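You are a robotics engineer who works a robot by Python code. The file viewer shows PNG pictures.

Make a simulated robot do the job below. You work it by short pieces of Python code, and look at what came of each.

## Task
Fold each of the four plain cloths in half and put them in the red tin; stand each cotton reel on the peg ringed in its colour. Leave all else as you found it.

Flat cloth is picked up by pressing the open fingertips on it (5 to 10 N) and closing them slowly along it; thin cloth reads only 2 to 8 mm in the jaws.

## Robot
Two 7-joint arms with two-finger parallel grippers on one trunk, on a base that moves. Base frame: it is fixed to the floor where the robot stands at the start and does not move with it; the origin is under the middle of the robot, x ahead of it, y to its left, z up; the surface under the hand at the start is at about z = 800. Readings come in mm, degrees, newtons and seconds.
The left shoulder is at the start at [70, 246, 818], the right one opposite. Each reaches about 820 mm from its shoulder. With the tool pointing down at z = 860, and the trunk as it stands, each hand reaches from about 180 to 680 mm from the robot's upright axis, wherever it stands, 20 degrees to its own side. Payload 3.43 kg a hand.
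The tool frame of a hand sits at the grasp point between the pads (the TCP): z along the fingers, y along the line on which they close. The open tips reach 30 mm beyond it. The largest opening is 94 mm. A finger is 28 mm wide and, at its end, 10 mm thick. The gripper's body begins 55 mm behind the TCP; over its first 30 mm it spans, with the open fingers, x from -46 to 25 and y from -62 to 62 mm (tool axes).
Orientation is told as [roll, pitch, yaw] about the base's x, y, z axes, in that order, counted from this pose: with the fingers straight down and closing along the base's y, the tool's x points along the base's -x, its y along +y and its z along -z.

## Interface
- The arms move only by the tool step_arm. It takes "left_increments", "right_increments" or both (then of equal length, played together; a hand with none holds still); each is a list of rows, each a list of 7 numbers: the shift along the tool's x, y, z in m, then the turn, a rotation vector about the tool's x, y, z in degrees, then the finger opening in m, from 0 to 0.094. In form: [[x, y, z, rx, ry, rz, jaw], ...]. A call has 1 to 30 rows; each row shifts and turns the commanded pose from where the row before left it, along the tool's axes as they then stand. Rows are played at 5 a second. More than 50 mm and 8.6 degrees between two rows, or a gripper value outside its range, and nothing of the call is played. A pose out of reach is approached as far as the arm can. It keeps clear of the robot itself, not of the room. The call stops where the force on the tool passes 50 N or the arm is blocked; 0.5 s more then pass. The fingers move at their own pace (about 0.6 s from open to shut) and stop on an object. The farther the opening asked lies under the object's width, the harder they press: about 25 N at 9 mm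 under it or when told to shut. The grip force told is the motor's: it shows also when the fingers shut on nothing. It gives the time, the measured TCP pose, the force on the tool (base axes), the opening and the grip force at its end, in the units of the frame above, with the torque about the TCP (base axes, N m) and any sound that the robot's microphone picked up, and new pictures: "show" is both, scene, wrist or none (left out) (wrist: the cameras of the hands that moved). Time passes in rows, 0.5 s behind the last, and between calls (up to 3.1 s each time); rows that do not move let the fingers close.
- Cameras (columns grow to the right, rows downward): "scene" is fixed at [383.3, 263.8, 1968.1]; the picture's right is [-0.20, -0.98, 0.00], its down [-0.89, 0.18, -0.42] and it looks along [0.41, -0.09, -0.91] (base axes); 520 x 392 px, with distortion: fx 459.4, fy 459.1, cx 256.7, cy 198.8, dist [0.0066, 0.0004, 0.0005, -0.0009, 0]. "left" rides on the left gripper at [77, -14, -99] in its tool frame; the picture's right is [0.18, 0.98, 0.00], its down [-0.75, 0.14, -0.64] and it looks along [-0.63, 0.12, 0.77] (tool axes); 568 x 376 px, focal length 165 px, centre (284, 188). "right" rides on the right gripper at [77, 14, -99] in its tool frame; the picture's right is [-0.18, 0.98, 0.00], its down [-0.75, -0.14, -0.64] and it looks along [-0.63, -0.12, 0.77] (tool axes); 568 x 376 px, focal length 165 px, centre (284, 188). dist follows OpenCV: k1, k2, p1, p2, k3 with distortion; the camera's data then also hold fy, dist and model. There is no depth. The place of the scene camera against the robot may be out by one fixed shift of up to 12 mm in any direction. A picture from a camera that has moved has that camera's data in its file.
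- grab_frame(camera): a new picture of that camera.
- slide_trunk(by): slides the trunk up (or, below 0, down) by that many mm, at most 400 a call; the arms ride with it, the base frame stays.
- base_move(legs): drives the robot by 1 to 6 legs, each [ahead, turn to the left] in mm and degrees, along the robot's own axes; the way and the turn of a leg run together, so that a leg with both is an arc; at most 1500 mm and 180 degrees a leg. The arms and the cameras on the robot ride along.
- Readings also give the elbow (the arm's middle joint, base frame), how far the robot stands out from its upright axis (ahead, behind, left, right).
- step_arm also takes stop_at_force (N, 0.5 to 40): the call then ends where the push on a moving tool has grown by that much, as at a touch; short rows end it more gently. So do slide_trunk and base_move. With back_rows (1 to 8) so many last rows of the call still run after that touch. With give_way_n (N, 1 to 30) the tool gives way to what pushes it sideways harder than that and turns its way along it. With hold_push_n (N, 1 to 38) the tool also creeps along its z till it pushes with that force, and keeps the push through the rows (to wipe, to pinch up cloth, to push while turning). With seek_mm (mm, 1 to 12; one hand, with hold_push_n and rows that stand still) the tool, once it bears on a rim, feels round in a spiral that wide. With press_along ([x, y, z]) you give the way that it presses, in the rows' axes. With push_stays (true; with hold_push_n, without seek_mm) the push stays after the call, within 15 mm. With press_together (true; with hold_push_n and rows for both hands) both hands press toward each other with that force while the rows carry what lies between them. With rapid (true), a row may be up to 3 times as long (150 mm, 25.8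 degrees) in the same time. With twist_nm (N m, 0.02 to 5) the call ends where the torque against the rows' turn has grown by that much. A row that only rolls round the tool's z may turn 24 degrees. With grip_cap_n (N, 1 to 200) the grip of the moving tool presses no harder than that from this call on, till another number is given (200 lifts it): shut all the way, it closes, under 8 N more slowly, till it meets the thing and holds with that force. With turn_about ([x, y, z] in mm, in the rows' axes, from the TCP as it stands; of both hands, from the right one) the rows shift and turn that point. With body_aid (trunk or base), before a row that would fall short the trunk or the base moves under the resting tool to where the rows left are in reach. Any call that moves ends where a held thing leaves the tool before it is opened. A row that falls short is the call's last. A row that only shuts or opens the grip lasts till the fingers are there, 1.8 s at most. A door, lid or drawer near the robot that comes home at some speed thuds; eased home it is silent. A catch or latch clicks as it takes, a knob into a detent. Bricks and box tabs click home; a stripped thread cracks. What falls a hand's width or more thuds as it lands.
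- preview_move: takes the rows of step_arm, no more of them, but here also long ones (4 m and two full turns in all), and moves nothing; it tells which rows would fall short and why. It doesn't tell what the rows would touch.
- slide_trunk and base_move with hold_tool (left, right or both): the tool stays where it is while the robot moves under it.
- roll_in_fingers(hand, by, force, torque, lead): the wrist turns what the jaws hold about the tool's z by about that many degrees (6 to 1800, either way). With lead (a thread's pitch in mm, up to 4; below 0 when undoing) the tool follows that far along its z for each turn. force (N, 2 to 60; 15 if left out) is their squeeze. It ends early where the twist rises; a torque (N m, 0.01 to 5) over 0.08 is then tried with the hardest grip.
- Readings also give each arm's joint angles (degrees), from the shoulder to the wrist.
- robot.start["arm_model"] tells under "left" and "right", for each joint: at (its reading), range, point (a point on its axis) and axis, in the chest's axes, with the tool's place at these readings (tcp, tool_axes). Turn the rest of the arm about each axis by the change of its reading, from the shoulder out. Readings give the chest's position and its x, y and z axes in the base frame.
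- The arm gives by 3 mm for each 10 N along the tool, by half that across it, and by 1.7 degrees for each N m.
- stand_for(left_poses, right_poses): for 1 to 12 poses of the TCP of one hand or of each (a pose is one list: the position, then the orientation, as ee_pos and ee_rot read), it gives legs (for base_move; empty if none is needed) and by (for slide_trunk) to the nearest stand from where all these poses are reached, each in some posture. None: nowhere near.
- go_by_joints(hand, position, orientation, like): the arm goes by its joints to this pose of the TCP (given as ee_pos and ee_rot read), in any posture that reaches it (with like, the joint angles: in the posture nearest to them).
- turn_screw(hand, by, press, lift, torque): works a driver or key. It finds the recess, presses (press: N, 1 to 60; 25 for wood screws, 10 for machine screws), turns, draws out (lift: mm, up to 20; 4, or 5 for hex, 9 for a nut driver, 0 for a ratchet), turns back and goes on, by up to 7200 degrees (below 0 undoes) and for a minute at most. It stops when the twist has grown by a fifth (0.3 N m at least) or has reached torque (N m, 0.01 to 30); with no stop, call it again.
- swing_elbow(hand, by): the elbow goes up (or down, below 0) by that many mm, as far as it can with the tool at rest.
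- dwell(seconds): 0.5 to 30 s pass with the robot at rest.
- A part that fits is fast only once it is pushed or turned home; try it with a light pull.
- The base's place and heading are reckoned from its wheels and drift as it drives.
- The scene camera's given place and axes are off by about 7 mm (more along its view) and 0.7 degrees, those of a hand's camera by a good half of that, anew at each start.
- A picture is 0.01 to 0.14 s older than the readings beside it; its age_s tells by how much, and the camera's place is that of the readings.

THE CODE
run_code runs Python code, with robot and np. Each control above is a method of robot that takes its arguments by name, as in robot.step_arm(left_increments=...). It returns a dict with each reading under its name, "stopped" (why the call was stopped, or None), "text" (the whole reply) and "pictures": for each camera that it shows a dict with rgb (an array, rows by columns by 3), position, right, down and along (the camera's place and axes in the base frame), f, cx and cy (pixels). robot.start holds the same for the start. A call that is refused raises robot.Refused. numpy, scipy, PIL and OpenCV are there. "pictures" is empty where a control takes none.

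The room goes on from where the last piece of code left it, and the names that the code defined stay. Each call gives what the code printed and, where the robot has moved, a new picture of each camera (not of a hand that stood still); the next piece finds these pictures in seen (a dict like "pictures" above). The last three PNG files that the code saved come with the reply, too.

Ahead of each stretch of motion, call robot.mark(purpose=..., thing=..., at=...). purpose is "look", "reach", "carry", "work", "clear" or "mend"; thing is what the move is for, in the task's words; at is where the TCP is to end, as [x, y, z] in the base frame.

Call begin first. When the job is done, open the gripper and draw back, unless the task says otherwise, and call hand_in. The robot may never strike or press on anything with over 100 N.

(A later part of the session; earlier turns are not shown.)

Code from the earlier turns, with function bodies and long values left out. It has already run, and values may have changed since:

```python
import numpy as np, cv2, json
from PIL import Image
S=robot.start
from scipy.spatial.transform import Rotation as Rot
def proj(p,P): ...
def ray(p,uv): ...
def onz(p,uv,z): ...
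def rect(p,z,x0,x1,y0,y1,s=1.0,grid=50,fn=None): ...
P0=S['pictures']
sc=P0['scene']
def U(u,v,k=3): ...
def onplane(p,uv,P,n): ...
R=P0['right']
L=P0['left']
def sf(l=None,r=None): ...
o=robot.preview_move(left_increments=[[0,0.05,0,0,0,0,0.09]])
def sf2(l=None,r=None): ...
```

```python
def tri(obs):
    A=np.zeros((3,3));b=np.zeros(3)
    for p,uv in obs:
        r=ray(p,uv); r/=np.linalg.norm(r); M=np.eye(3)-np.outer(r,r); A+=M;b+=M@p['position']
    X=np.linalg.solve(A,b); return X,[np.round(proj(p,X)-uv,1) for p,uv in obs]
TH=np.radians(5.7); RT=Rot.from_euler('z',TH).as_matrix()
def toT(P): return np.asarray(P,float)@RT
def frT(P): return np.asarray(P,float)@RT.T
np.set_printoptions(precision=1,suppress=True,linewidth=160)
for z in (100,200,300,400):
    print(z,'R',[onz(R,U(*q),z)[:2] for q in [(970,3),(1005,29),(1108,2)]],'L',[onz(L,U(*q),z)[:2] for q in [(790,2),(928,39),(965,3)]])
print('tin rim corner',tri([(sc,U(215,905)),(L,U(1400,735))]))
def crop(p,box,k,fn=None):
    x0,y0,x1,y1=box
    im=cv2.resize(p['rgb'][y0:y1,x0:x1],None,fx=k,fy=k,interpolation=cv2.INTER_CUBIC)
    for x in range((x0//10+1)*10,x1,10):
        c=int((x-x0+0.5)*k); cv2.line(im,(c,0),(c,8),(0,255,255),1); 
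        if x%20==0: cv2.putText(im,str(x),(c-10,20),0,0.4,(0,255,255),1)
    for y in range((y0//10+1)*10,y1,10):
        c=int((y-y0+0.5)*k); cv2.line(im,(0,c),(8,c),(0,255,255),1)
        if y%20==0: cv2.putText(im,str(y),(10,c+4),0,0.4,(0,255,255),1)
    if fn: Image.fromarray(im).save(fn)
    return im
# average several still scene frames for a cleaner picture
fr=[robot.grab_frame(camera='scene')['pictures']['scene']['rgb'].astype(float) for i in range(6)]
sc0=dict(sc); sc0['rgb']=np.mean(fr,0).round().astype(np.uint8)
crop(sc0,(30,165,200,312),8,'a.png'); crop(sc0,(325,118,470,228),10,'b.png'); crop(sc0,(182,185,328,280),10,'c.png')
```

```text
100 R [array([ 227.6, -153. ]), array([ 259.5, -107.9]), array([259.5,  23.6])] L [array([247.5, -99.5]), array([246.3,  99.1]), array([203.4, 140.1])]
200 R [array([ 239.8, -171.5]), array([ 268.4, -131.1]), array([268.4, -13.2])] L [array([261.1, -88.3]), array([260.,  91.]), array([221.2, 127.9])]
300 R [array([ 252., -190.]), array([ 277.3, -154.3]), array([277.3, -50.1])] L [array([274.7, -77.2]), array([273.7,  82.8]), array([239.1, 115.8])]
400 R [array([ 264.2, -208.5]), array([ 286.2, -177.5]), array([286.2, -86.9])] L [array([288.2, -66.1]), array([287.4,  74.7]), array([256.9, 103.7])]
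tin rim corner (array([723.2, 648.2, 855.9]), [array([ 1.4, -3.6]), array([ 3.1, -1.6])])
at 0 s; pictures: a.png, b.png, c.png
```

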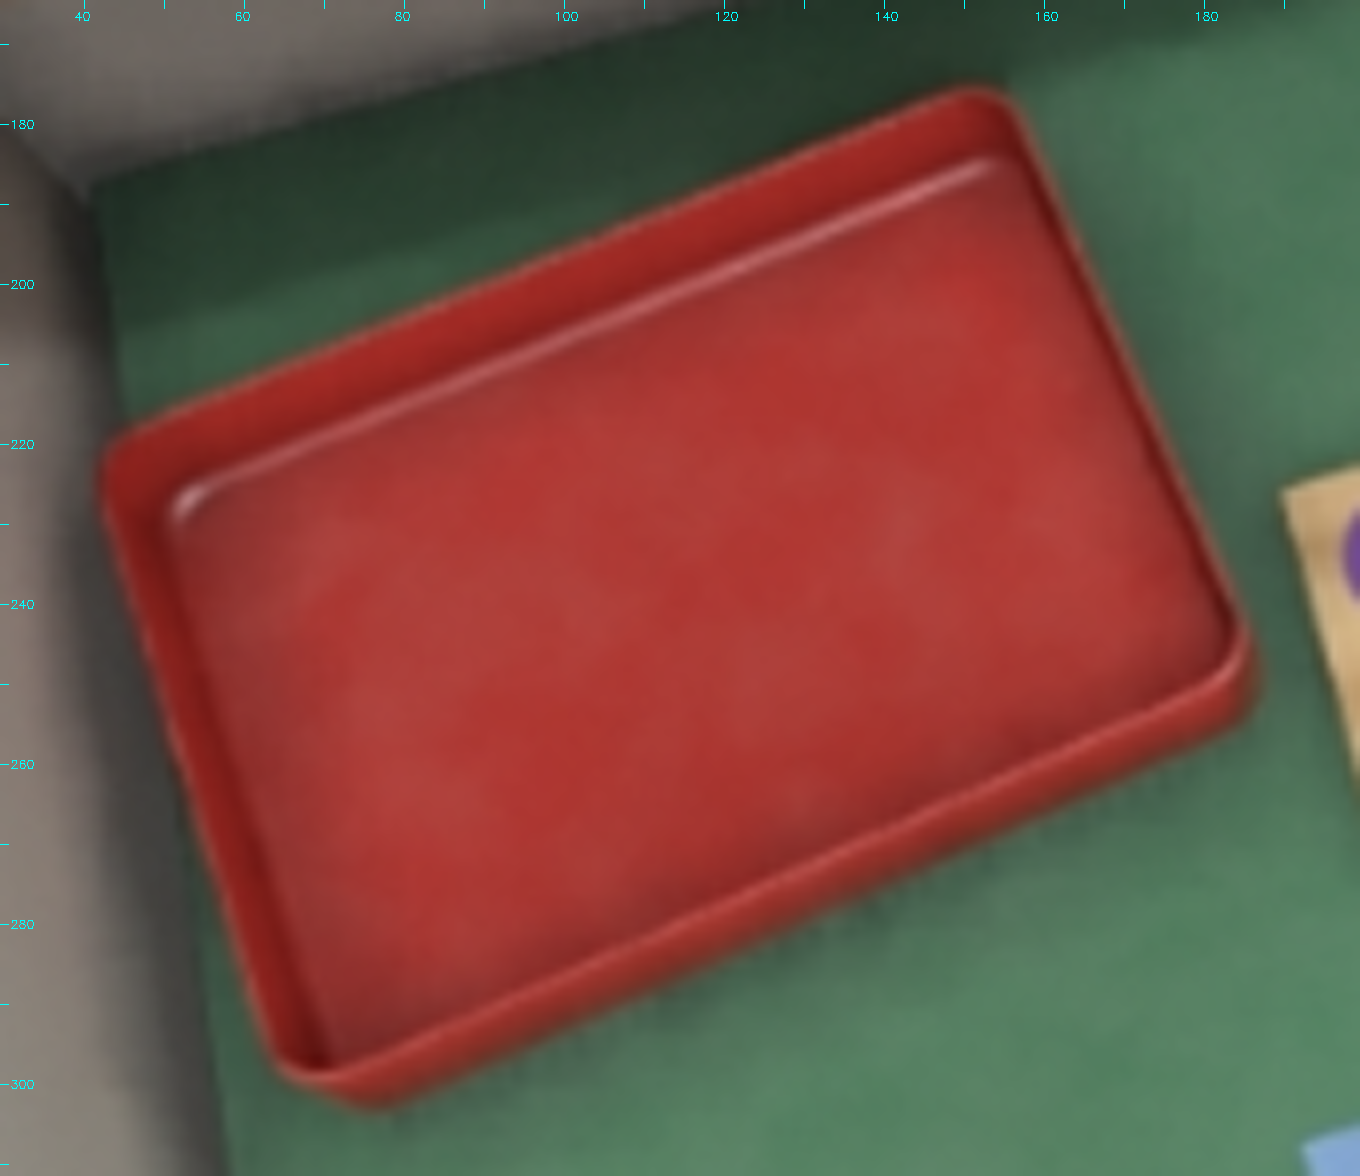

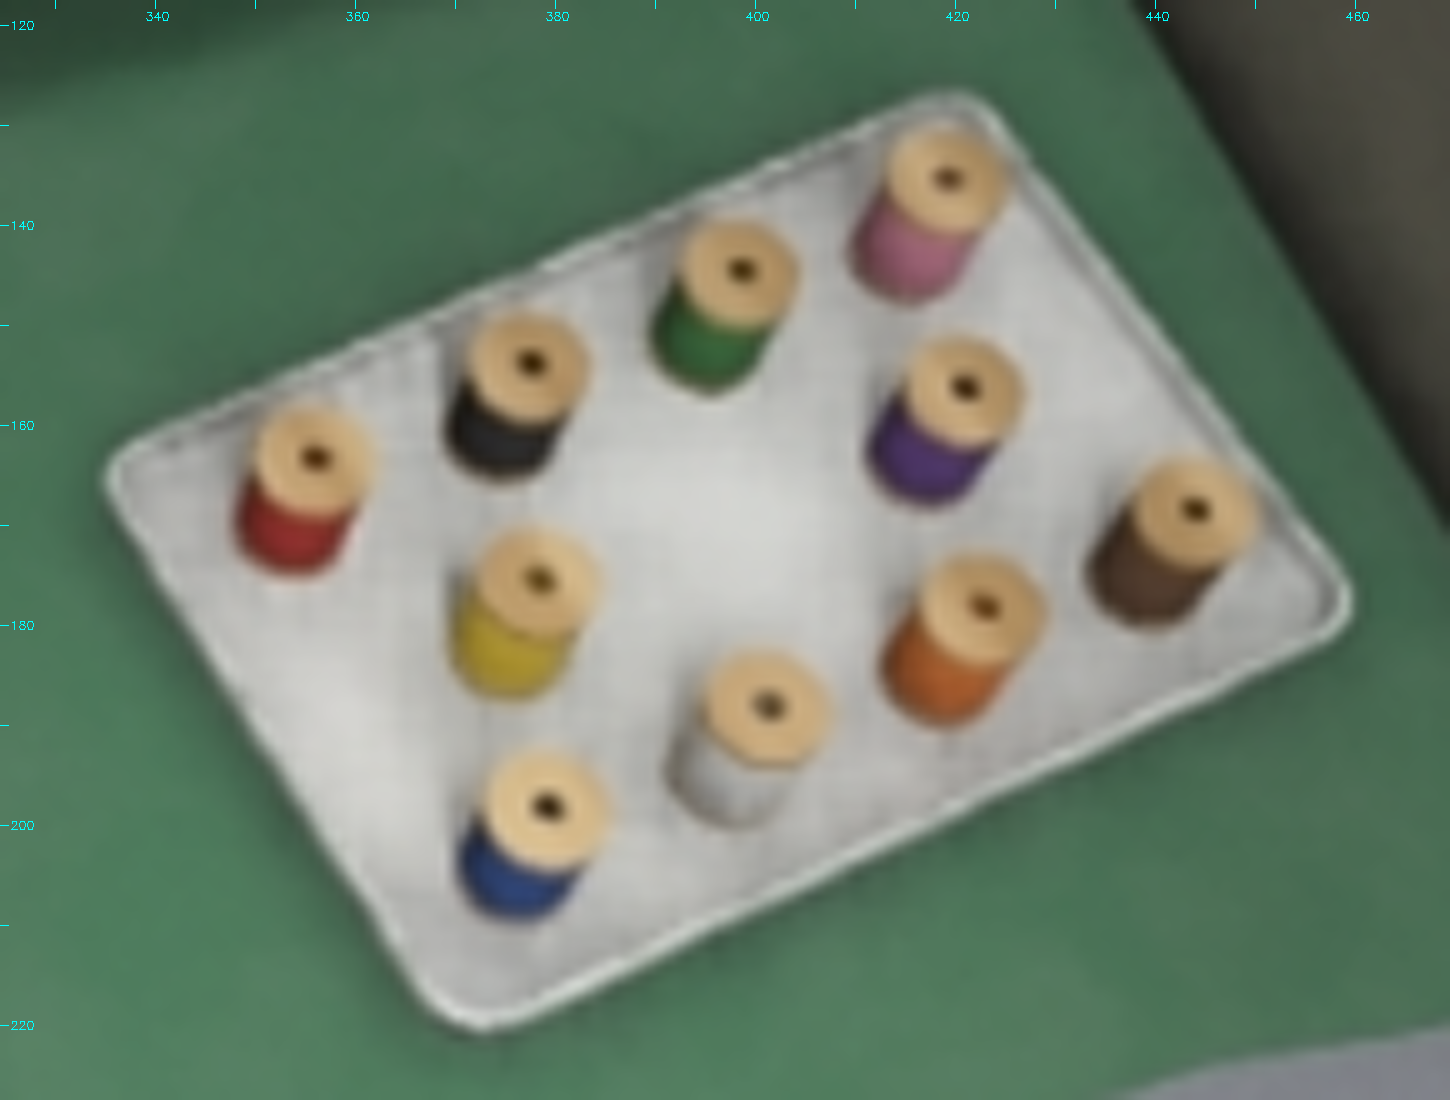

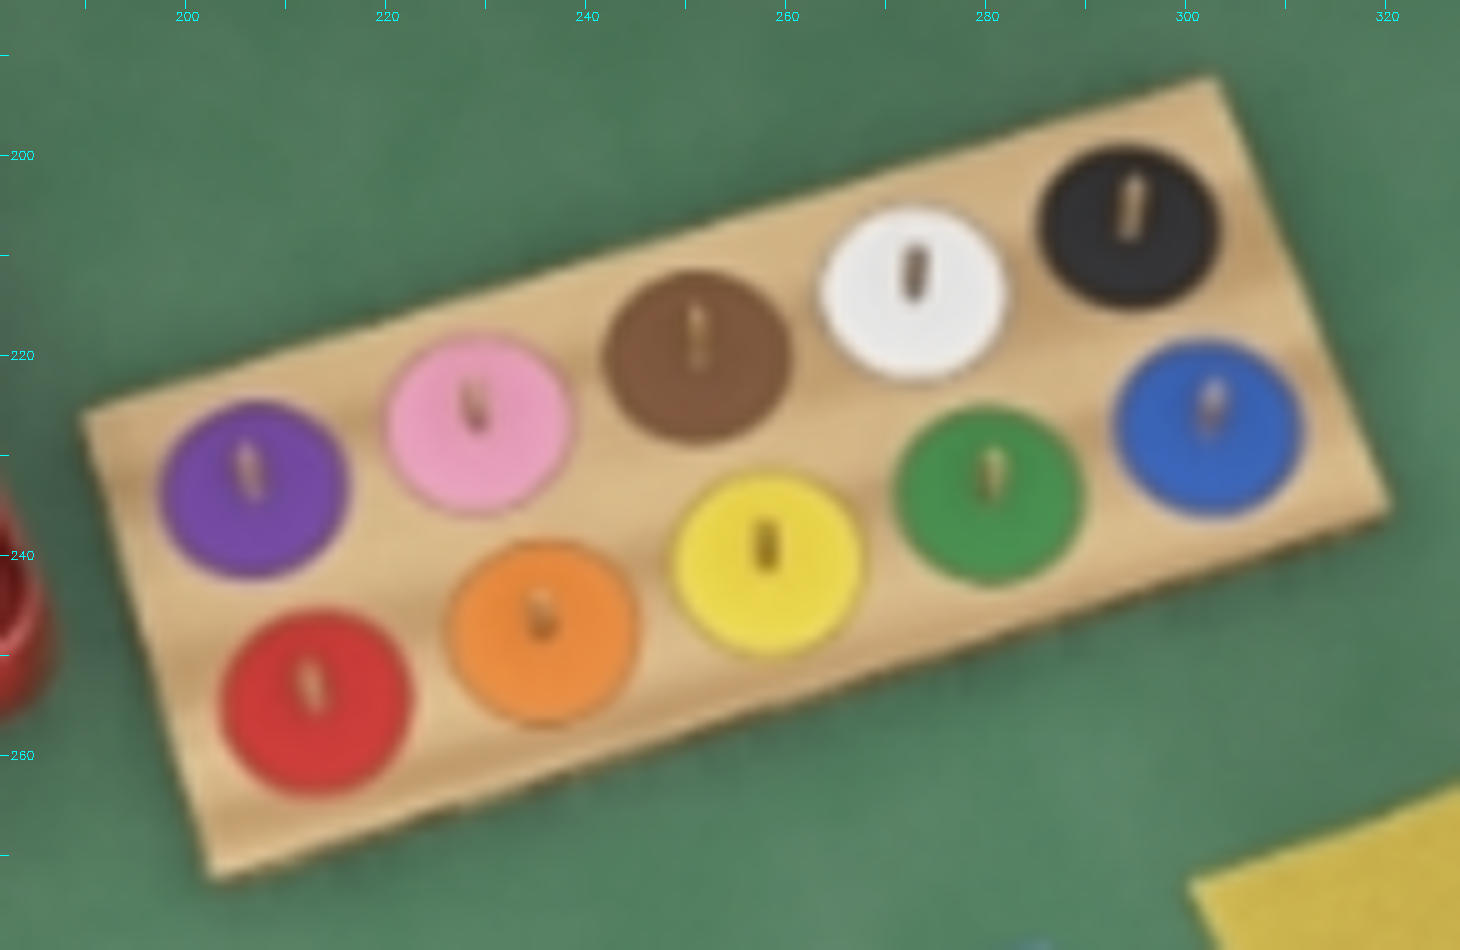

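```python
def C(u,v,box,k): return np.array([(u+0.5)/k-0.5+box[0],(v+0.5)/k-0.5+box[1]])
bx=(30,165)
for z in (850,860,865):
    cs=[toT(onz(sc,C(*q,bx,8),z)) for q in [(92,450),(1002,72),(1262,665),(283,1095)]]
    print(z,np.array(cs)[:,:2].ravel(),[round(np.linalg.norm(cs[i]-cs[(i+1)%4])) for i in range(4)])
print('near bottom',toT(onz(sc,C(400,1105,bx,8),800)),toT(onz(sc,C(1235,728,bx,8),800)))
print('far floor',toT(onz(sc,C(200,490,bx,8),804)),toT(onz(sc,C(985,165,bx,8),804)))
# cloth corners from the scene
cl={'white':[(231,1036),(531,945)],'blue':[(580,926),(862,840),(958,1141)],'yellow':[(904,820),(1170,741),(1292,1023),(1005,1118)],'grey':[(1212,722),(1461,648),(1337,1000)]}
for k,v in cl.items(): print(k,[toT(onz(sc,U(*q),801))[:2] for q in v])
clL={'white':[(1216,612),(1452,632),(1457,328)],'blue':[(912,593),(1172,614),(1390,328),(997,279)],'yellow':[(866,593),(926,278),(472,222)],'grey':[(219,546),(398,222)]}
for k,v in clL.items(): print('L',k,[toT(onz(L,U(*q),801))[:2] for q in v])

AM=S['arm_model']
class Arm:
    def __init__(s,m):
        s.at=np.array(m['at']); s.rng=np.array(m['range']); s.pt=np.array(m['point']); ax=np.array(m['axis']); s.ax=ax/np.linalg.norm(ax,axis=1)[:,None]
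        s.tcp=np.array(m['tcp']); s.R=Rot.from_matrix(np.array(m['tool_axes']).T).as_matrix()
        s.K=[np.array([[0,-a[2],a[1]],[a[2],0,-a[0]],[-a[1],a[0],0]]) for a in s.ax]; s.K2=[k@k for k in s.K]
    def fk(s,q):
        Rm=np.eye(3);t=np.zeros(3);pts=[];axs=[]
        d=np.radians(np.asarray(q)-s.at)
        for i in range(7):
            pts.append(Rm@s.pt[i]+t); axs.append(Rm@s.ax[i])
            Ri=np.eye(3)+np.sin(d[i])*s.K[i]+(1-np.cos(d[i]))*s.K2[i]
            t=t+Rm@(s.pt[i]-Ri@s.pt[i]); Rm=Rm@Ri
        return Rm@s.tcp+t,Rm@s.R,np.array(pts),np.array(axs)
    def jac(s,p,pts,axs): return np.vstack([np.cross(axs,p-pts).T/200,axs.T])
    def ik(s,p,Rm,q0,it=60,lim=True):
        q=np.array(q0,float)
        for i in range(it):
            pp,RR,pts,axs=s.fk(q)
            e=np.r_[(p-pp)/200,Rot.from_matrix(Rm@RR.T).as_rotvec()]
            if np.linalg.norm(e)<2e-4: return q,True
            J=s.jac(pp,pts,axs)
            dq=J.T@np.linalg.solve(J@J.T+2e-3*np.eye(6),e)
            m=np.abs(dq).max(); 
            if m>0.35: dq*=0.35/m
            q=q+np.degrees(dq)
            if lim: q=np.clip(q,s.rng[:,0],s.rng[:,1])
        return q,np.linalg.norm(e)<5e-3
    def margin(s,q): return np.minimum(q-s.rng[:,0],s.rng[:,1]-q)
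ARM={h:Arm(AM[h]) for h in('left','right')}
for h in ARM:
    p,Rm,pts,axs=ARM[h].fk(ARM[h].at); print(h,p,np.linalg.norm(pts[3]-pts[1]),np.linalg.norm(pts[5]-pts[3]))
    q=ARM[h].at.copy()
    for j4 in (2,10,20,30,45,60,90,120,144):
        q[3]=j4; _,_,pts,_=ARM[h].fk(q); print(j4,round(np.linalg.norm(pts[5]-pts[1])),end='; ')
    print(); print(ARM[h].fk(np.zeros(7))[2])
```

```text
850 [1014.2  626.2 1063.   312.8  827.1  278.7  782.6  594.2] [317, 238, 319, 234]
860 [1008.8  622.6 1057.1  312.   823.3  278.2  779.3  590.9] [314, 236, 316, 232]
865 [1006.   620.8 1054.2  311.6  821.4  277.9  777.6  589.2] [313, 235, 314, 231]
near bottom [785.1 575.9 800. ] [827.1 294.8 800. ]
far floor [1013.3  609.5  804. ] [1055.1  330.   804. ]
white [array([683.7, 596.9]), array([681.7, 348.4])]
blue [array([684.7, 305.6]), array([683.3,  55.6]), array([431.9,  62.2])]
yellow [array([689.1,  15. ]), array([ 686.3, -235.7]), array([ 434.4, -229.7]), array([436.6,  20.5])]
grey [array([ 691.4, -279.1]), array([ 688.9, -528.1]), array([ 439.9, -273.2])]
L white [array([690. , 347.2]), array([696.8, 593.5]), array([438.6, 357.5])]
L blue [array([690.3,  57.2]), array([696.1, 307.1]), array([442.2, 316. ]), array([437. ,  65.8])]
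L yellow [array([693.9,  15.4]), array([440.1,  24.3]), array([ 434.9, -229. ])]
L grey [array([ 686.6, -531.8]), array([ 438.4, -269.4])]
left [464.5  30.3 213.2] 291.12811612759083 335.74421811849567
2 625; 10 627; 20 625; 30 618; 45 599; 60 570; 90 484; 120 365; 144 253; 
[[  69.9  177.2    0. ]
 [  69.9  246.4   -0. ]
 [  69.9  246.4  -86.9]
 [  40.3  246.4 -289.6]
 [  70.   246.3 -396.7]
 [  70.   246.3 -624.1]
 [  70.1  246.3 -679.1]]
right [ 422.3 -344.6  148. ] 291.0514043944815 335.8523187354823
2 625; 10 627; 20 625; 30 618; 45 600; 60 571; 90 484; 120 366; 144 253; 
[[  69.9 -176.9    0.1]
 [  69.9 -246.1    0.1]
 [  69.9 -246.2  -86.7]
 [  40.3 -246.2 -289.4]
 [  70.  -246.2 -396.5]
 [  70.1 -246.3 -623.9]
 [  70.2 -246.3 -678.9]]
at 0 s; pictures: none, as the robot has not moved
```

```python
R0=np.diag([-1.,1,-1])
def Rz(a): return Rot.from_euler('z',a,degrees=True).as_matrix()
def Ry(a): return Rot.from_euler('y',a,degrees=True).as_matrix()
def Rx(a): return Rot.from_euler('x',a,degrees=True).as_matrix()
def pinchR(head,yaw,tilt=0,lean=0):
    # head: heading of the closing line; tilt>0 fingers point forward; lean>0 fingers point to the left
    return Rz(head)@Ry(-tilt)@Rx(lean)@Rz(yaw)@R0
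def to_chest(st,p,Rm):
    # st=(u,v,heading,zchest) in T
    Rb=Rz(st[2]); return (np.asarray(p,float)-[st[0],st[1],st[3]])@Rb, Rb.T@Rm
def from_chest(st,P): return np.asarray(P)@Rz(st[2]).T+[st[0],st[1],st[3]]
rng=np.random.default_rng(0)
def allik(h,st,p,Rm,n=60):
    A=ARM[h]; pc,Rc=to_chest(st,p,Rm); out=[]
    for i in range(n):
        q,ok=A.ik(pc,Rc,rng.uniform(A.rng[:,0],A.rng[:,1]),it=40)
        if ok: out.append(q)
    return out
def show(h,st,p,Rm,n=60,k=8):
    A=ARM[h]; sol=allik(h,st,p,Rm,n); rows=[]
    for q in sol:
        e=from_chest(st,A.fk(q)[2][3]); rows.append((np.sign(q[5]),round(e[2]),q,e))
    rows.sort(key=lambda r:(r[0],r[1]))
    last=None
    for s_,ez,q,e in rows:
        if last is not None and np.abs(q-last).max()<18: continue
        last=q; print('   ',q.round(),'elbow',e.round(),'m',A.margin(q).min().round())
st=(350,200,10,1080)
for name,p,hd,tl in [('white',(567,565,830),0,0),('blue',(567,275,830),0,0),('tinfar',(975,548,950),8.5,25),('tinnear',(850,530,845),8.5,15)]:
    for yaw in (90,-90):
        print('left',name,yaw); show('left',st,p,pinchR(hd,yaw,tl))
```

```text
left white 90
left white -90
left blue 90
    [  41.   24.  107.  141.  -51. -164. -105.] elbow [545. 578. 878.] m 0.0
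    [ 145.   -3.   52.  141.  -54.  -34. -165.] elbow [ 559.  451. 1306.] m 3.0
    [156. -11.  51. 141. -32. -22. 172.] elbow [ 518.  400. 1328.] m 0.0
    [ 41.  24. 107. 141. -20. 164. -74.] elbow [545. 578. 878.] m 0.0
    [ 73.  28.  87. 141.  34. 116. -26.] elbow [ 611.  607. 1001.] m 3.0
    [ 95.  25.  74. 141.  54.  93. -11.] elbow [ 630.  596. 1097.] m 3.0
    [125.  12.  58. 141.  82.  58.   1.] elbow [ 612.  530. 1233.] m 3.0
    [150.  -6.  51. 141. 120.  28.  -8.] elbow [ 542.  428. 1318.] m 3.0
    [163. -17.  51. 141. 164.  19. -41.] elbow [ 491.  368. 1333.] m 0.0
left blue -90
    [  41.   24.  107.  141.  -51. -164.   75.] elbow [545. 578. 878.] m 0.0
    [ 95.  25.  74. 141. -70. -93.  44.] elbow [ 630.  596. 1095.] m 3.0
    [115.  17.  63. 141. -69. -70.  37.] elbow [ 625.  559. 1190.] m 3.0
    [143.  -1.  52. 141. -56. -36.  17.] elbow [ 566.  460. 1301.] m 3.0
    [ 41.  24. 107. 141. -20. 164. 106.] elbow [545. 578. 878.] m 0.0
    [ 74.  28.  87. 141.  34. 116. 154.] elbow [ 612.  607. 1003.] m 3.0
    [101.  23.  70. 141.  59.  86. 172.] elbow [ 631.  588. 1122.] m 0.0
    [153.  -9.  51. 141. 127.  25. 168.] elbow [ 531.  414. 1323.] m 3.0
    [163. -17.  51. 141. 164.  19. 139.] elbow [ 491.  368. 1333.] m 0.0
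left tinfar 90
    [  61.   24.  147.   76. -101. -120.  153.] elbow [603. 600. 970.] m 0.0
    [  76.   36.  120.   76.  -88. -104.  154.] elbow [ 591.  645. 1032.] m 18.0
    [ -66.  144. -120.   76.  -63.  -70.  146.] elbow [ 580.  643. 1168.] m 0.0
    [131. -23. -27.  76.  65. -50.  74.] elbow [ 614.  394. 1237.] m 0.0
    [131.  20.  26.  76. -35. -49. 130.] elbow [ 585.  579. 1241.] m 39.0
    [135. -10. -10.  76.  35. -42.  86.] elbow [ 603.  448. 1262.] m 13.0
    [136.   3.   5.  76.   1. -40. 105.] elbow [ 594.  506. 1266.] m 26.0
    [  61.   24.  147.   76.   -3.  120. -109.] elbow [603. 600. 970.] m 0.0
    [116.  35.  57.  76.  81.  68. -72.] elbow [ 580.  639. 1175.] m 54.0
    [ 135.  -12.  -12.   76. -164.   43. -118.] elbow [ 604.  442. 1260.] m 0.0
    [136.   2.   3.  76. 164.  40. -97.] elbow [ 595.  500. 1267.] m 0.0
left tinfar -90
    [  61.   24.  147.   76. -101. -120.  -27.] elbow [603. 600. 970.] m 0.0
    [ 96.  40.  87.  76. -75. -86. -28.] elbow [ 583.  658. 1105.] m 60.0
    [110.  38.  66.  76. -66. -74. -32.] elbow [ 581.  648. 1154.] m 60.0
    [ -66.  144. -120.   76.  -63.  -70.  -34.] elbow [ 580.  643. 1168.] m 0.0
    [114.  36.  59.  76. -63. -70. -34.] elbow [ 580.  642. 1169.] m 56.0
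    [ 131.  -22.  -26.   77.   63.  -50. -105.] elbow [ 613.  398. 1239.] m 1.0
    [135.   9.  12.  76. -12. -42. -66.] elbow [ 590.  530. 1262.] m 32.0
    [ 61.  24. 147.  76.  -3. 120.  71.] elbow [603. 600. 970.] m 0.0
    [ 88.  40. 101.  76.  44.  93.  97.] elbow [ 586.  657. 1075.] m 46.0
    [ 131.  -23.  -27.   76. -142.   51.   47.] elbow [ 614.  394. 1237.] m 0.0
left tinnear 90
    [ 74.  55. 101. 104. -81. -95. 166.] elbow [ 519.  704. 1033.] m 6.0
    [ -66.  131. -128.  104.  -72.  -68.  160.] elbow [ 535.  689. 1148.] m 0.0
    [129.  36.  31. 104. -63. -51. 153.] elbow [ 550.  647. 1213.] m 19.0
    [137. -23. -15. 104.  65. -36.  58.] elbow [ 597.  386. 1257.] m 0.0
    [140.  -4.  -2. 104.  18. -25.  86.] elbow [ 586.  470. 1281.] m 19.0
    [ 42.  41. 142. 104.   7. 122. -96.] elbow [513. 660. 925.] m 5.0
    [ 58.  52. 120. 104.  28. 106. -80.] elbow [515. 693. 988.] m 27.0
    [ 77.  55.  98. 104.  43.  94. -71.] elbow [ 520.  705. 1040.] m 40.0
    [111.  50.  56. 104.  67.  71. -58.] elbow [ 533.  693. 1137.] m 40.0
    [ -55.  139. -143.  104.   83.   57.  -54.] elbow [ 545.  664. 1193.] m 4.0
    [133.  30.  24. 104. 100.  44. -55.] elbow [ 556.  625. 1234.] m 37.0
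    [139.  10.   8. 104. 144.  27. -75.] elbow [ 575.  535. 1277.] m 20.0
    [ 139.   -8.   -4.  104. -164.   26. -115.] elbow [ 589.  454. 1279.] m 0.0
    [140.   3.   3. 104. 164.  25. -89.] elbow [ 581.  503. 1281.] m 0.0
left tinnear -90
    [  60.   52.  118.  104.  -84. -105.  -13.] elbow [515. 695. 992.] m 29.0
    [ 84.  56.  89. 104. -80. -89. -15.] elbow [ 522.  706. 1060.] m 40.0
    [101.  54.  68. 104. -76. -78. -17.] elbow [ 528.  702. 1107.] m 40.0
    [ -54.  140. -144.  104.  -66.  -56.  -25.] elbow [ 545.  662. 1195.] m 3.0
    [130.  36.  30. 104. -62. -50. -28.] elbow [ 550.  645. 1215.] m 40.0
    [138.  13.  10. 104. -31. -29. -54.] elbow [ 572.  551. 1272.] m 32.0
    [140.  -0.   1. 104.   6. -24. -84.] elbow [ 583.  489. 1282.] m 23.0
    [ 67.  54. 109. 104.  36. 100. 105.] elbow [ 517.  701. 1015.] m 38.0
    [ 87.  55.  86. 104.  49.  88. 113.] elbow [ 523.  706. 1066.] m 40.0
    [114.  49.  53. 104.  70.  69. 123.] elbow [ 535.  690. 1146.] m 40.0
    [ -66.  131. -128.  104.   70.   68.  123.] elbow [ 535.  689. 1148.] m 0.0
    [ 137.  -23.  -15.  104. -133.   36.   39.] elbow [ 597.  386. 1257.] m 0.0
    [139.  11.   9. 104. 139.  28. 108.] elbow [ 574.  543. 1275.] m 25.0
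    [140.   3.   3. 104. 164.  25.  91.] elbow [ 581.  503. 1281.] m 0.0
at 0 s; pictures: none, as the robot has not moved
```

```python
def showb(h,st,p,Rm,n=70,sgn=None):
    A=ARM[h]; sol=allik(h,st,p,Rm,n); rows=[]
    sgn=sgn or (-1 if h=='left' else 1)
    for q in sol:
        if np.sign(q[5])!=sgn or q[0]<0: continue
        e=from_chest(st,A.fk(q)[2][3]); rows.append((round(e[2]),q,e))
    rows.sort(key=lambda r:r[0]); last=None
    for ez,q,e in rows:
        if last is not None and np.abs(q-last).max()<22: continue
        last=q; print('   ',q.round(),'elbow',e.round(),'m',A.margin(q).min().round())
ZC=1050
cases=[('yellow',(0,0,-5.7,ZC),(567,-17,830),(567,-197,830),0,0),
('white',(150,62,22,ZC),(567,562,830),(567,383,830),0,0),
('grey',(150,20,-50,ZC),(655,-402,830),(478,-402,830),-90,0),
('tinfar',(330,135,22,ZC),(955,547,960),(982,369,960),8.5,30),
('tinnear',(330,135,22,ZC),(835,529,850),(862,351,850),8.5,15)]
for name,st,pl,pr,hd,tl in cases:
    print(name,'left'); showb('left',st,pl,pinchR(hd,90,tl))
    print(name,'right'); showb('right',st,pr,pinchR(hd,90,tl))
```

```text
yellow left
    [  51.   -3.  147.   73.  -82. -161. -156.] elbow [331. 183. 890.] m 0.0
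    [  66.   11.  121.   73.  -72. -134. -164.] elbow [366. 241. 946.] m 8.0
    [115.   5.  46.  73. -28. -74. 164.] elbow [ 365.  215. 1155.] m 8.0
    [126. -13.  20.  73.   6. -63. 141.] elbow [ 327.  141. 1194.] m 10.0
yellow right
    [ 55.  16. 140.  77. -16. 149.  59.] elbow [ 284. -338.  908.] m 7.0
    [ 81.  30.  99.  77.  45. 112.  94.] elbow [ 296. -395. 1012.] m 48.0
    [106.  26.  61.  77.  85.  86. 104.] elbow [ 300. -379. 1111.] m 49.0
    [120.  13.  35.  77. 117.  70. 101.] elbow [ 298. -327. 1173.] m 36.0
    [127.  -0.  17.  77. 146.  61.  89.] elbow [ 293. -266. 1202.] m 18.0
white left
    [  50.   37.  147.   83.  -69. -145.  148.] elbow [249. 541. 914.] m 0.0
    [100.  50.  71.  83. -53. -96. 128.] elbow [ 237.  583. 1075.] m 44.0
    [121.  39.  37.  83. -38. -76. 114.] elbow [ 258.  553. 1152.] m 49.0
    [131.  17.   8.  83.  -7. -59.  91.] elbow [ 303.  479. 1210.] m 39.0
white right
    [ 67. -18. 121.  53.   1. 131. 124.] elbow [498.  60. 959.] m 5.0
    [ 77. -14. 104.  53.  30. 118. 137.] elbow [520.  51. 997.] m 9.0
    [ 91. -13.  83.  53.  64. 102. 147.] elbow [ 527.   51. 1050.] m 10.0
grey left
    [  65.    1.  147.   49.  -98. -136.  125.] elbow [551. -91. 949.] m 0.0
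    [  72.    9.  124.   49.  -81. -125.  125.] elbow [580. -77. 978.] m 23.0
    [102.   9.  56.  49. -33. -89. 108.] elbow [ 584.  -82. 1092.] m 32.0
    [113. -20. -13.  49.  43. -78.  77.] elbow [ 481. -137. 1131.] m 3.0
    [112.  -5.  18.  49.   5. -77.  91.] elbow [ 534. -110. 1134.] m 18.0
grey right
    [ 54.   4. 135.  80. -24. 155. 114.] elbow [ 167. -380.  896.] m 9.0
    [ 64.  11. 121.  80.   7. 137. 135.] elbow [ 153. -415.  935.] m 26.0
    [ 98.  16.  75.  80.  72.  94. 164.] elbow [ 150. -443. 1082.] m 8.0
    [124.  -2.  36.  80. 127.  65. 159.] elbow [ 192. -366. 1192.] m 13.0
tinfar left
    [  73.    9.  147.   55. -112. -107.  133.] elbow [554. 522. 988.] m 0.0
    [ 85.  19. 115.  55. -89. -93. 136.] elbow [ 538.  561. 1039.] m 32.0
    [124. -23. -27.  55.  65. -57.  78.] elbow [ 564.  387. 1179.] m 0.0
    [127.  -3.  10.  55.   8. -49.  99.] elbow [ 541.  465. 1199.] m 20.0
tinfar right
    [ 88.   2. 109.  52.  17. 107. 115.] elbow [ 750.   58. 1052.] m 25.0
    [114.  -1.  58.  52.  79.  79. 132.] elbow [ 727.   62. 1153.] m 22.0
    [121.  -7.  41.  52. 102.  70. 132.] elbow [ 704.   79. 1178.] m 16.0
tinnear left
    [103.  37.  70.  85. -65. -78. 146.] elbow [ 472.  622. 1094.] m 26.0
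    [131.  11.  21.  85. -22. -44. 115.] elbow [ 504.  519. 1215.] m 34.0
    [133. -21. -12.  85.  51. -46.  70.] elbow [ 542.  379. 1215.] m 2.0
    [134.  -5.   4.  85.  14. -40.  91.] elbow [ 524.  449. 1230.] m 18.0
tinnear right
    [ 68.   8. 116.  77.   4. 126. 116.] elbow [747.  24. 955.] m 31.0
    [ 93.  12.  84.  77.  49.  99. 140.] elbow [ 767.   12. 1060.] m 32.0
    [118.   1.  49.  77.  96.  68. 148.] elbow [ 725.   50. 1170.] m 24.0
    [127.  -9.  35.  77. 120.  57. 144.] elbow [ 689.   80. 1200.] m 14.0
at 0 s; pictures: none, as the robot has not moved
```

```python
from scipy.spatial.transform import Slerp
from scipy.interpolate import CubicSpline
ST={'r':S}; LOG=[]
def upd(o):
    if 'left_ee_pos' in o: ST['r']=o
    LOG.append(o); return o
def pose(h,o=None):
    o=o or ST['r']; return np.array(o[h+'_ee_pos'],float), Rot.from_euler('xyz',o[h+'_ee_rot'],degrees=True).as_matrix()@R0
def eul(Rm): return Rot.from_matrix(Rm@R0.T).as_euler('xyz',degrees=True)
def rep(o=None):
    o=o or ST['r']
    b=o['robot x, y, heading']
    print('t',o['clock'],'stopped',o['stopped'],'baseT',toT([b[0],b[1],0])[:2],round(b[2]-5.7,1),'chest z',o['chest position'][2],'out',o['stands out'])
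    for h in('left','right'):
        print(' ',h,'T',toT(o[h+'_ee_pos']),'rot',o[h+'_ee_rot'],'F',o[h+'_contact_force'],'w',o[h+'_width'],'gf',o[h+'_finger_force'],'\n      q',o[h+'_joint angles'],'elbT',toT(o[h+'_elbow']).round())
    for k in o:
        if 'sound' in k or 'heard' in k: print(k,o[k])
def rows_from(p0,Ra,seq):
    rows=[];p=p0;Rm=Ra
    for (p1,R1,j) in seq:
        d=Rm.T@(p1-p)/1000; r=Rot.from_matrix(Rm.T@R1).as_rotvec(degrees=True)
        rows.append([*map(float,d),*map(float,r),float(np.clip(j,0,94))/1000]); p=p1;Rm=R1
    return rows
def prof(n,ein=3,eout=3):
    v=np.ones(n)
    for i in range(n):
        if ein: v[i]=min(v[i],(i+0.7)/(ein+0.7))
        if eout: v[i]=min(v[i],(n-1-i+0.5)/(eout+0.5))
    return np.cumsum(v)/v.sum()
def bez(ctrl,t):
    c=[np.asarray(x,float) for x in ctrl]
    while len(c)>1: c=[(1-t)*a+t*b for a,b in zip(c[:-1],c[1:])]
    return c[0]
def seg(p0,Ra,j0,ctrl,R1,j1,n,ein=3,eout=3,rwin=(0,1),jwin=(0,0.7)):
    # Bezier path by arc length, rotation and jaw blended on the way
    ts=np.linspace(0,1,200); P=np.array([bez([p0]+list(ctrl),t) for t in ts])
    s=np.r_[0,np.cumsum(np.linalg.norm(np.diff(P,axis=0),axis=1))]; s=s/max(s[-1],1e-9) if s[-1]>1e-6 else ts
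    sl=Slerp([0,1],Rot.from_matrix([Ra,R1])); out=[]
    for a in prof(n,ein,eout):
        p=np.array([np.interp(a,s,P[:,i]) for i in range(3)])
        ar=np.clip((a-rwin[0])/(rwin[1]-rwin[0]),0,1); aj=np.clip((a-jwin[0])/(jwin[1]-jwin[0]),0,1)
        out.append((p,sl(ar).as_matrix(),j0+(j1-j0)*aj))
    return out
def rowmax(rows):
    r=np.array(rows); return round(np.linalg.norm(r[:,:3],axis=1).max()*1000,1),round(np.linalg.norm(r[:,3:6],axis=1).max(),1),len(rows)
robot.mark(purpose='reach',thing='yellow cloth',at=[566,39,1260])
o=upd(robot.slide_trunk(by=230)); rep(o)
```

```text
t 3.1 stopped None baseT [-0.9 -0. ] -5.6 chest z 1047.9 out [520.0, 270.0, 310.0, 530.0]
  left T [ 465.2  -16.6 1260. ] rot [0.1, -0.1, 0.0] F [-0.7, -0.3, -1.6] w 94.0 gf 0.1 
      q [155.0, -8.4, 36.1, 42.3, 50.7, -147.4, 92.4] elbT [ 230.  165. 1295.]
  right T [ 385.6 -385.3 1194.8] rot [0.1, -0.1, 0.0] F [-0.2, 0.5, 0.3] w 94.0 gf 0.1 
      q [166.0, 49.7, 43.8, 86.1, 71.3, 147.1, 145.8] elbT [  94. -466. 1240.]
at 3 s; pictures: scene, right, left
```

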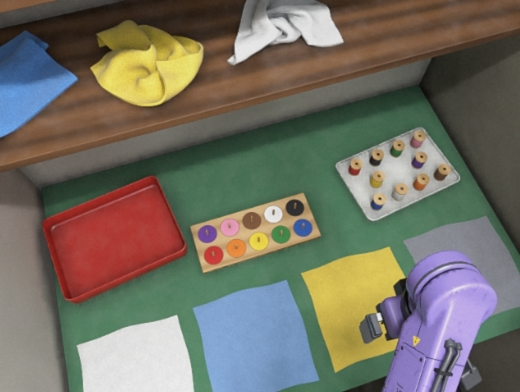

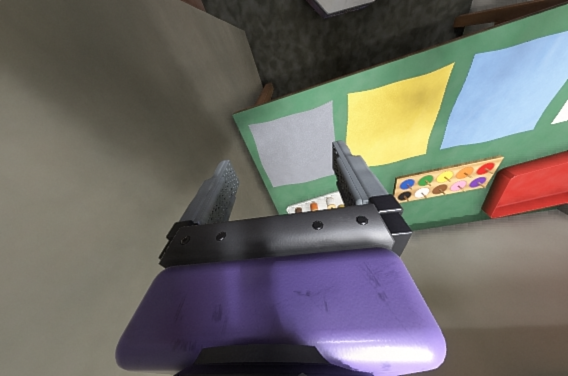

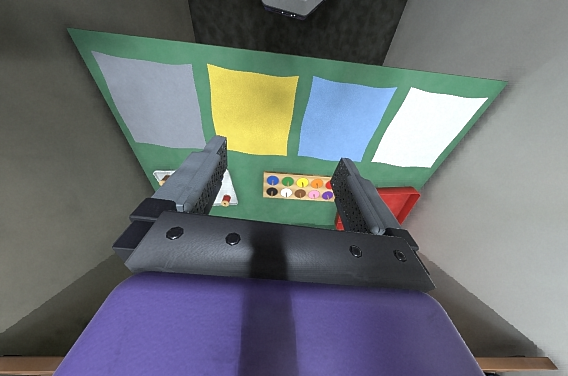

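```python
PICS=[('start',P0),('up',dict(seen))]
def rectT(p,z,u0,u1,v0,v1,s=1.0,grid=50,fn=None):
    q=dict(p)
    for k in('position','right','down','along'): q[k]=toT(p[k])
    return rect(q,z,u0,u1,v0,v1,s,grid,fn)
def cloth_mask(im,col):
    hsv=cv2.cvtColor(im,cv2.COLOR_RGB2HSV).astype(int); H,Sa,V=hsv[...,0],hsv[...,1],hsv[...,2]
    if col=='yellow': return (H>18)&(H<38)&(Sa>60)&(V>90)
    if col=='blue': return (H>95)&(H<118)&(Sa>30)&(V>130)
    if col=='white': return (Sa<40)&(V>190)
    if col=='grey': return (Sa<60)&(H>95)&(H<150)&(V>90)
CV={'white':473,'blue':184,'yellow':-107,'grey':-402}
def outline(p,col,s=2):
    v0,v1=CV[col]-145,CV[col]+145
    im=rectT(p,801,415,720,v0,v1,s,0); m=cloth_mask(im,col).astype(np.uint8)
    m=cv2.morphologyEx(m,cv2.MORPH_OPEN,np.ones((5,5),np.uint8))
    n,lab,stt,cen=cv2.connectedComponentsWithStats(m); i=1+np.argmax(stt[1:,4]); m=lab==i
    res=[]
    for dv in(90,0,-90):
        c=int((v1-CV[col]-dv)*s); r=np.where(m[:,c])[0]
        if len(r): res.append('v%+d: u %.0f..%.0f mid %.1f'%(dv,720-r.max()/s,720-r.min()/s,720-(r.max()+r.min())/2/s))
    for u in(655,565,475):
        r=int((720-u)*s); c=np.where(m[r])[0]
        if len(c): res.append('u%d: v %.0f..%.0f mid %.1f'%(u,v1-c.max()/s,v1-c.min()/s,v1-(c.max()+c.min())/2/s))
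    return ' | '.join(res)
for col in CV:
    print(col)
    for nm,p in[('sc',sc0),('L0',L),('L1',seen['left']),('R1',seen['right'])]:
        try: print('  ',nm,outline(p,col))
        except Exception as e: print('  ',nm,'-')
def TR(Rm): return RT@Rm
def plan2(ctrlL,RL,jL,ctrlR,RR,jR,n,**kw):
    o=ST['r']; pl,Rl=pose('left'); pr,Rr=pose('right')
    a=seg(pl,Rl,o['left_width'],[frT(c) for c in ctrlL],TR(RL),jL,n,**kw); b=seg(pr,Rr,o['right_width'],[frT(c) for c in ctrlR],TR(RR),jR,n,**kw)
    return rows_from(pl,Rl,a),rows_from(pr,Rr,b)
rl,rr=plan2([(566,-17,1000),(566,-17,865)],pinchR(0,90),44,[(520,-230,1020),(566,-199,960),(566,-199,865)],pinchR(0,90),44,20,rwin=(0,0.9))
print(rowmax(rl),rowmax(rr)); print(robot.preview_move(left_increments=rl,right_increments=rr)['text'])
```

```text
white
   sc v+90: u 564..684 mid 624.2 | v+0: u 536..690 mid 613.2 | v-90: u 508..682 mid 594.5 | u655: v 348..594 mid 471.2 | u565: v 344..565 mid 454.5
   L0 v+90: u 466..696 mid 581.0 | v+0: u 448..703 mid 575.2 | v-90: u 442..690 mid 566.2 | u655: v 346..591 mid 468.8 | u565: v 345..598 mid 471.2 | u475: v 356..574 mid 465.5
   L1 v+90: u 448..694 mid 571.2 | v+0: u 446..701 mid 573.5 | v-90: u 442..690 mid 565.5 | u655: v 343..589 mid 466.0 | u565: v 342..596 mid 468.8 | u475: v 354..600 mid 476.5
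   R1 u655: v 340..360 mid 349.5
blue
   sc v+90: u 472..687 mid 579.8 | v+0: u 444..694 mid 569.0 | v-90: u 436..685 mid 560.8 | u655: v 58..304 mid 180.8 | u565: v 53..308 mid 180.2 | u475: v 62..282 mid 172.0
   L0 v+90: u 448..680 mid 564.0 | v+0: u 445..606 mid 525.8 | v-90: u 440..690 mid 565.5 | u655: v 56..303 mid 179.2 | u565: v 54..309 mid 181.5 | u475: v 65..313 mid 189.0
   L1 v+90: u 446..696 mid 570.8 | v+0: u 444..698 mid 571.0 | v-90: u 439..688 mid 563.8 | u655: v 53..301 mid 177.0 | u565: v 51..306 mid 178.8 | u475: v 62..310 mid 186.2
   R1 v+90: u 515..691 mid 603.0 | v+0: u 448..697 mid 572.2 | v-90: u 444..688 mid 566.2 | u655: v 52..296 mid 174.2 | u565: v 48..300 mid 174.0 | u475: v 58..250 mid 153.8
yellow
   sc v+90: u 442..692 mid 566.8 | v+0: u 545..698 mid 621.2 | v-90: u 558..688 mid 623.2 | u655: v -236..14 mid -111.2 | u565: v -240..18 mid -111.2 | u475: v -42..18 mid -11.5
   L0 v+90: u 446..694 mid 569.8 | v+0: u 443..698 mid 570.8 | v-90: u 439..574 mid 506.8 | u655: v -159..12 mid -73.5 | u565: v -240..18 mid -111.0 | u475: v -230..21 mid -104.2
   L1 v+90: u 444..692 mid 568.0 | v+0: u 442..696 mid 569.0 | v-90: u 437..687 mid 562.0 | u655: v -207..10 mid -98.5 | u565: v -240..16 mid -112.5 | u475: v -230..19 mid -105.5
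   R1 v+90: u 448..694 mid 570.5 | v+0: u 447..699 mid 573.0 | v-90: u 445..641 mid 543.0 | u655: v -186..10 mid -87.8 | u565: v -239..14 mid -112.5 | u475: v -230..16 mid -106.5
grey
   sc v+90: u 448..690 mid 569.2 | v+0: u 448..696 mid 572.2 | v-90: u 460..686 mid 573.5 | u655: v -524..-282 mid -403.2 | u565: v -527..-279 mid -403.0 | u475: v -500..-278 mid -389.0
   L0 v+90: u 444..720 mid 582.2 | v+0: u 443..696 mid 569.5 | v-90: u 463..686 mid 574.8 | u655: v -530..-257 mid -393.8 | u565: v -534..-278 mid -406.0 | u475: v -503..-275 mid -389.0
   L1 v+90: u 444..720 mid 582.0 | v+0: u 442..692 mid 566.8 | v-90: u 437..680 mid 558.8 | u655: v -528..-257 mid -392.5 | u565: v -532..-279 mid -405.5 | u475: v -522..-276 mid -398.5
   R1 v+90: u 454..687 mid 570.5 | v+0: u 452..692 mid 572.2 | v-90: u 448..682 mid 564.8 | u655: v -514..-257 mid -385.2 | u565: v -518..-276 mid -396.8 | u475: v -509..-274 mid -391.8
(np.float64(24.6), np.float64(6.4), 20) (np.float64(26.0), np.float64(6.4), 20)
every row is in reach
at 3 s; pictures: scene
```

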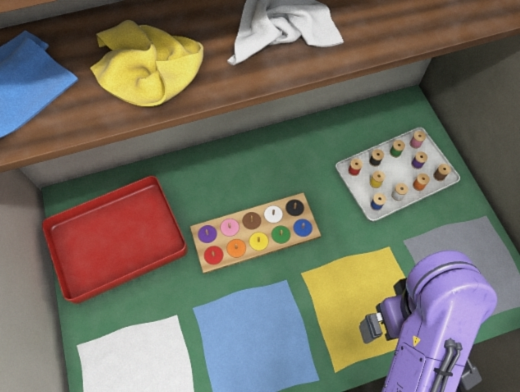

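```python
def cur_st(o=None):
    o=o or ST['r']; c=toT(o['chest position']); ax=np.array(o['chest axes'])[0]
    return (c[0],c[1],np.degrees(np.arctan2(ax[1],ax[0]))-5.7,c[2])
def integ(h,rows,o=None):
    p,Rm=pose(h,o); out=[]
    for r in rows:
        p=p+Rm@np.array(r[:3])*1000; Rm=Rm@Rot.from_rotvec(r[3:6],degrees=True).as_matrix(); out.append((p,Rm))
    return out
def sim(h,rows,every=3,q0=None):
    A=ARM[h]; q=np.array(ST['r'][h+'_joint angles']) if q0 is None else q0; st=cur_st()
    for i,(p,Rm) in enumerate(integ(h,rows)):
        pc,Rc=to_chest(st,toT(p),RT.T@Rm); q,ok=A.ik(pc,Rc,q)
        pts=from_chest(st,A.fk(q)[2])
        if i%every==0 or i==len(rows)-1 or not ok: print('  ',h,i,ok,q.round(),'elb',pts[3].round(),'wr',pts[5].round(),'tcp',toT(p).round())
    return q
rl,rr=plan2([(568.5,-19,1000),(568.5,-19,865)],pinchR(-1.7,90),44,[(470,-230,1130),(563,-204,1000),(563,-204,865)],pinchR(-1.7,90),44,18,rwin=(0,0.92))
print(rowmax(rl),rowmax(rr)); sim('left',rl); sim('right',rr,2)
print(robot.preview_move(left_increments=rl,right_increments=rr)['text'])
```

```text
(np.float64(28.0), np.float64(7.0), 18) (np.float64(30.4), np.float64(7.0), 18)
   left 0 True [ 155.   -8.   36.   44.   49. -145.   92.] elb [ 228.  166. 1296.] wr [ 467.  -17. 1445.] tcp [ 467.  -17. 1255.]
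   left 3 True [ 157.   -8.   30.   55.   39. -125.   90.] elb [ 224.  169. 1299.] wr [ 489.  -17. 1388.] tcp [ 489.  -17. 1198.]
   left 6 True [ 155.  -11.   23.   65.   33. -106.   97.] elb [ 230.  156. 1292.] wr [ 517.  -18. 1309.] tcp [ 517.  -18. 1119.]
   left 9 True [150. -16.  17.  70.  32. -92. 107.] elb [ 246.  135. 1274.] wr [ 541.  -18. 1228.] tcp [ 541.  -18. 1038.]
   left 12 True [143. -21.  11.  72.  33. -80. 120.] elb [ 266.  112. 1245.] wr [ 559.  -19. 1146.] tcp [559. -19. 956.]
   left 15 True [135. -23.   8.  72.  31. -70. 130.] elb [ 289.  101. 1214.] wr [ 568.  -19. 1071.] tcp [568. -19. 881.]
   left 17 True [133. -23.   8.  72.  30. -68. 129.] elb [ 294.  100. 1208.] wr [ 569.  -19. 1055.] tcp [568. -19. 865.]
   right 0 True [165.  50.  45.  86.  72. 146. 146.] elb [  96. -465. 1239.] wr [ 388. -381. 1383.] tcp [ 388. -381. 1193.]
   right 2 True [160.  48.  50.  88.  76. 141. 146.] elb [ 115. -461. 1238.] wr [ 405. -352. 1369.] tcp [ 405. -352. 1179.]
   right 4 True [151.  45.  56.  88.  81. 133. 144.] elb [ 149. -449. 1235.] wr [ 435. -308. 1340.] tcp [ 436. -308. 1150.]
   right 6 True [142.  40.  60.  87.  84. 124. 139.] elb [ 184. -435. 1227.] wr [ 467. -271. 1303.] tcp [ 467. -271. 1113.]
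   right 8 True [135.  36.  63.  85.  85. 117. 132.] elb [ 216. -419. 1213.] wr [ 498. -243. 1259.] tcp [ 498. -243. 1069.]
   right 10 True [127.  32.  63.  83.  86. 109. 123.] elb [ 244. -405. 1194.] wr [ 526. -223. 1209.] tcp [ 526. -222. 1019.]
   right 12 True [120.  30.  63.  81.  86. 102. 112.] elb [ 267. -395. 1170.] wr [ 548. -210. 1153.] tcp [ 548. -210.  963.]
   right 14 True [114.  28.  63.  79.  85.  95. 102.] elb [ 284. -389. 1143.] wr [ 561. -205. 1094.] tcp [ 560. -205.  904.]
   right 16 True [110.  28.  62.  79.  84.  91. 103.] elb [ 290. -388. 1126.] wr [ 563. -204. 1059.] tcp [ 563. -204.  869.]
   right 17 True [109.  28.  62.  79.  84.  91. 104.] elb [ 291. -388. 1124.] wr [ 563. -204. 1055.] tcp [ 563. -204.  865.]
every row is in reach
at 3 s; pictures: scene
```

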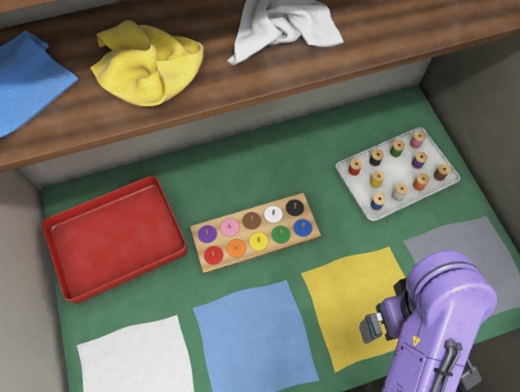

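```python
rl,rr=plan2([(568.5,-19,1000),(568.5,-19,862)],pinchR(-1.7,90),44,[(455,-215,1150),(563,-204,1000),(563,-204,862)],pinchR(-1.7,90),44,18,rwin=(0,0.92))
print(rowmax(rl),rowmax(rr))
robot.mark(purpose='reach',thing='yellow cloth',at=list(frT((568.5,-19,830))))
o=upd(robot.step_arm(left_increments=rl,right_increments=rr)); rep(o)
```

```text
(np.float64(28.2), np.float64(7.0), 18) (np.float64(31.1), np.float64(7.0), 18)
t 7.3 stopped None baseT [-0.9 -0. ] -5.6 chest z 1046.9 out [630.0, 270.0, 310.0, 440.0]
  left T [568.6 -19.5 862.3] rot [0.1, 0.1, 94.2] F [-1.2, 0.0, -0.8] w 43.9 gf 0.1 
      q [131.1, -15.1, 17.7, 72.2, 14.0, -67.4, 137.9] elbT [ 313.  132. 1208.]
  right T [ 562.8 -203.1  862.2] rot [0.0, 0.2, 94.0] F [-0.5, 0.4, 0.8] w 44.0 gf 0.0 
      q [109.2, 27.5, 62.6, 79.0, 83.6, 91.0, 104.0] elbT [ 292. -388. 1122.]
at 7 s; pictures: scene, right, left
```

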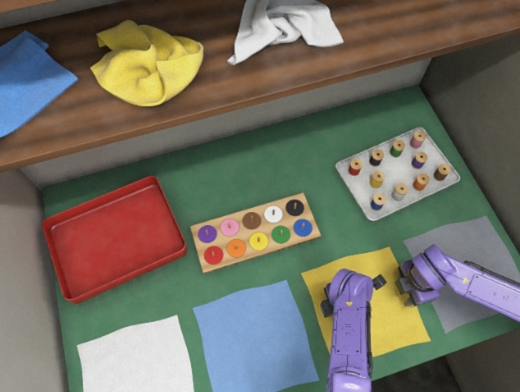

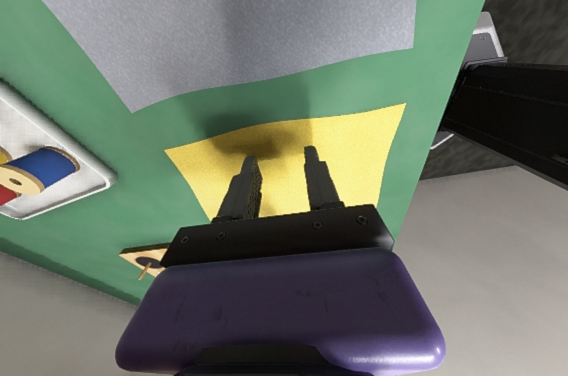

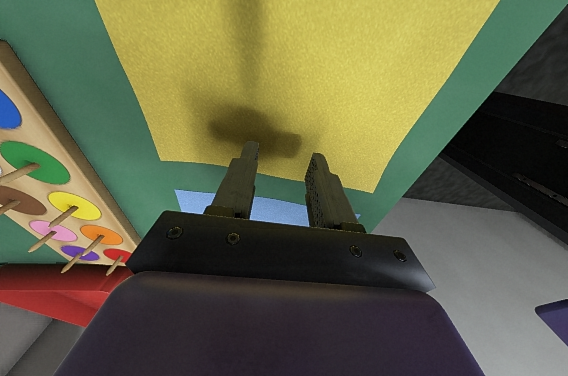

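```python
PICS.append(('hoverY',dict(seen)))
a=rectT(seen['left'],801,400,740,-280,60,2.2); b=rectT(seen['right'],801,400,740,-280,60,2.2)
Image.fromarray(np.hstack([a,b])).save('a.png')
def big(p,fn,k=3,gam=1.0):
    im=(255*(p['rgb']/255.)**gam).astype(np.uint8)
    Image.fromarray(im).resize((int(im.shape[1]*k),int(im.shape[0]*k)),Image.LANCZOS).save(fn)
big(seen['left'],'l.png',3,0.6); big(seen['right'],'r.png',3,0.6)
```

```text
at 7 s; pictures: a.png, l.png, r.png
```

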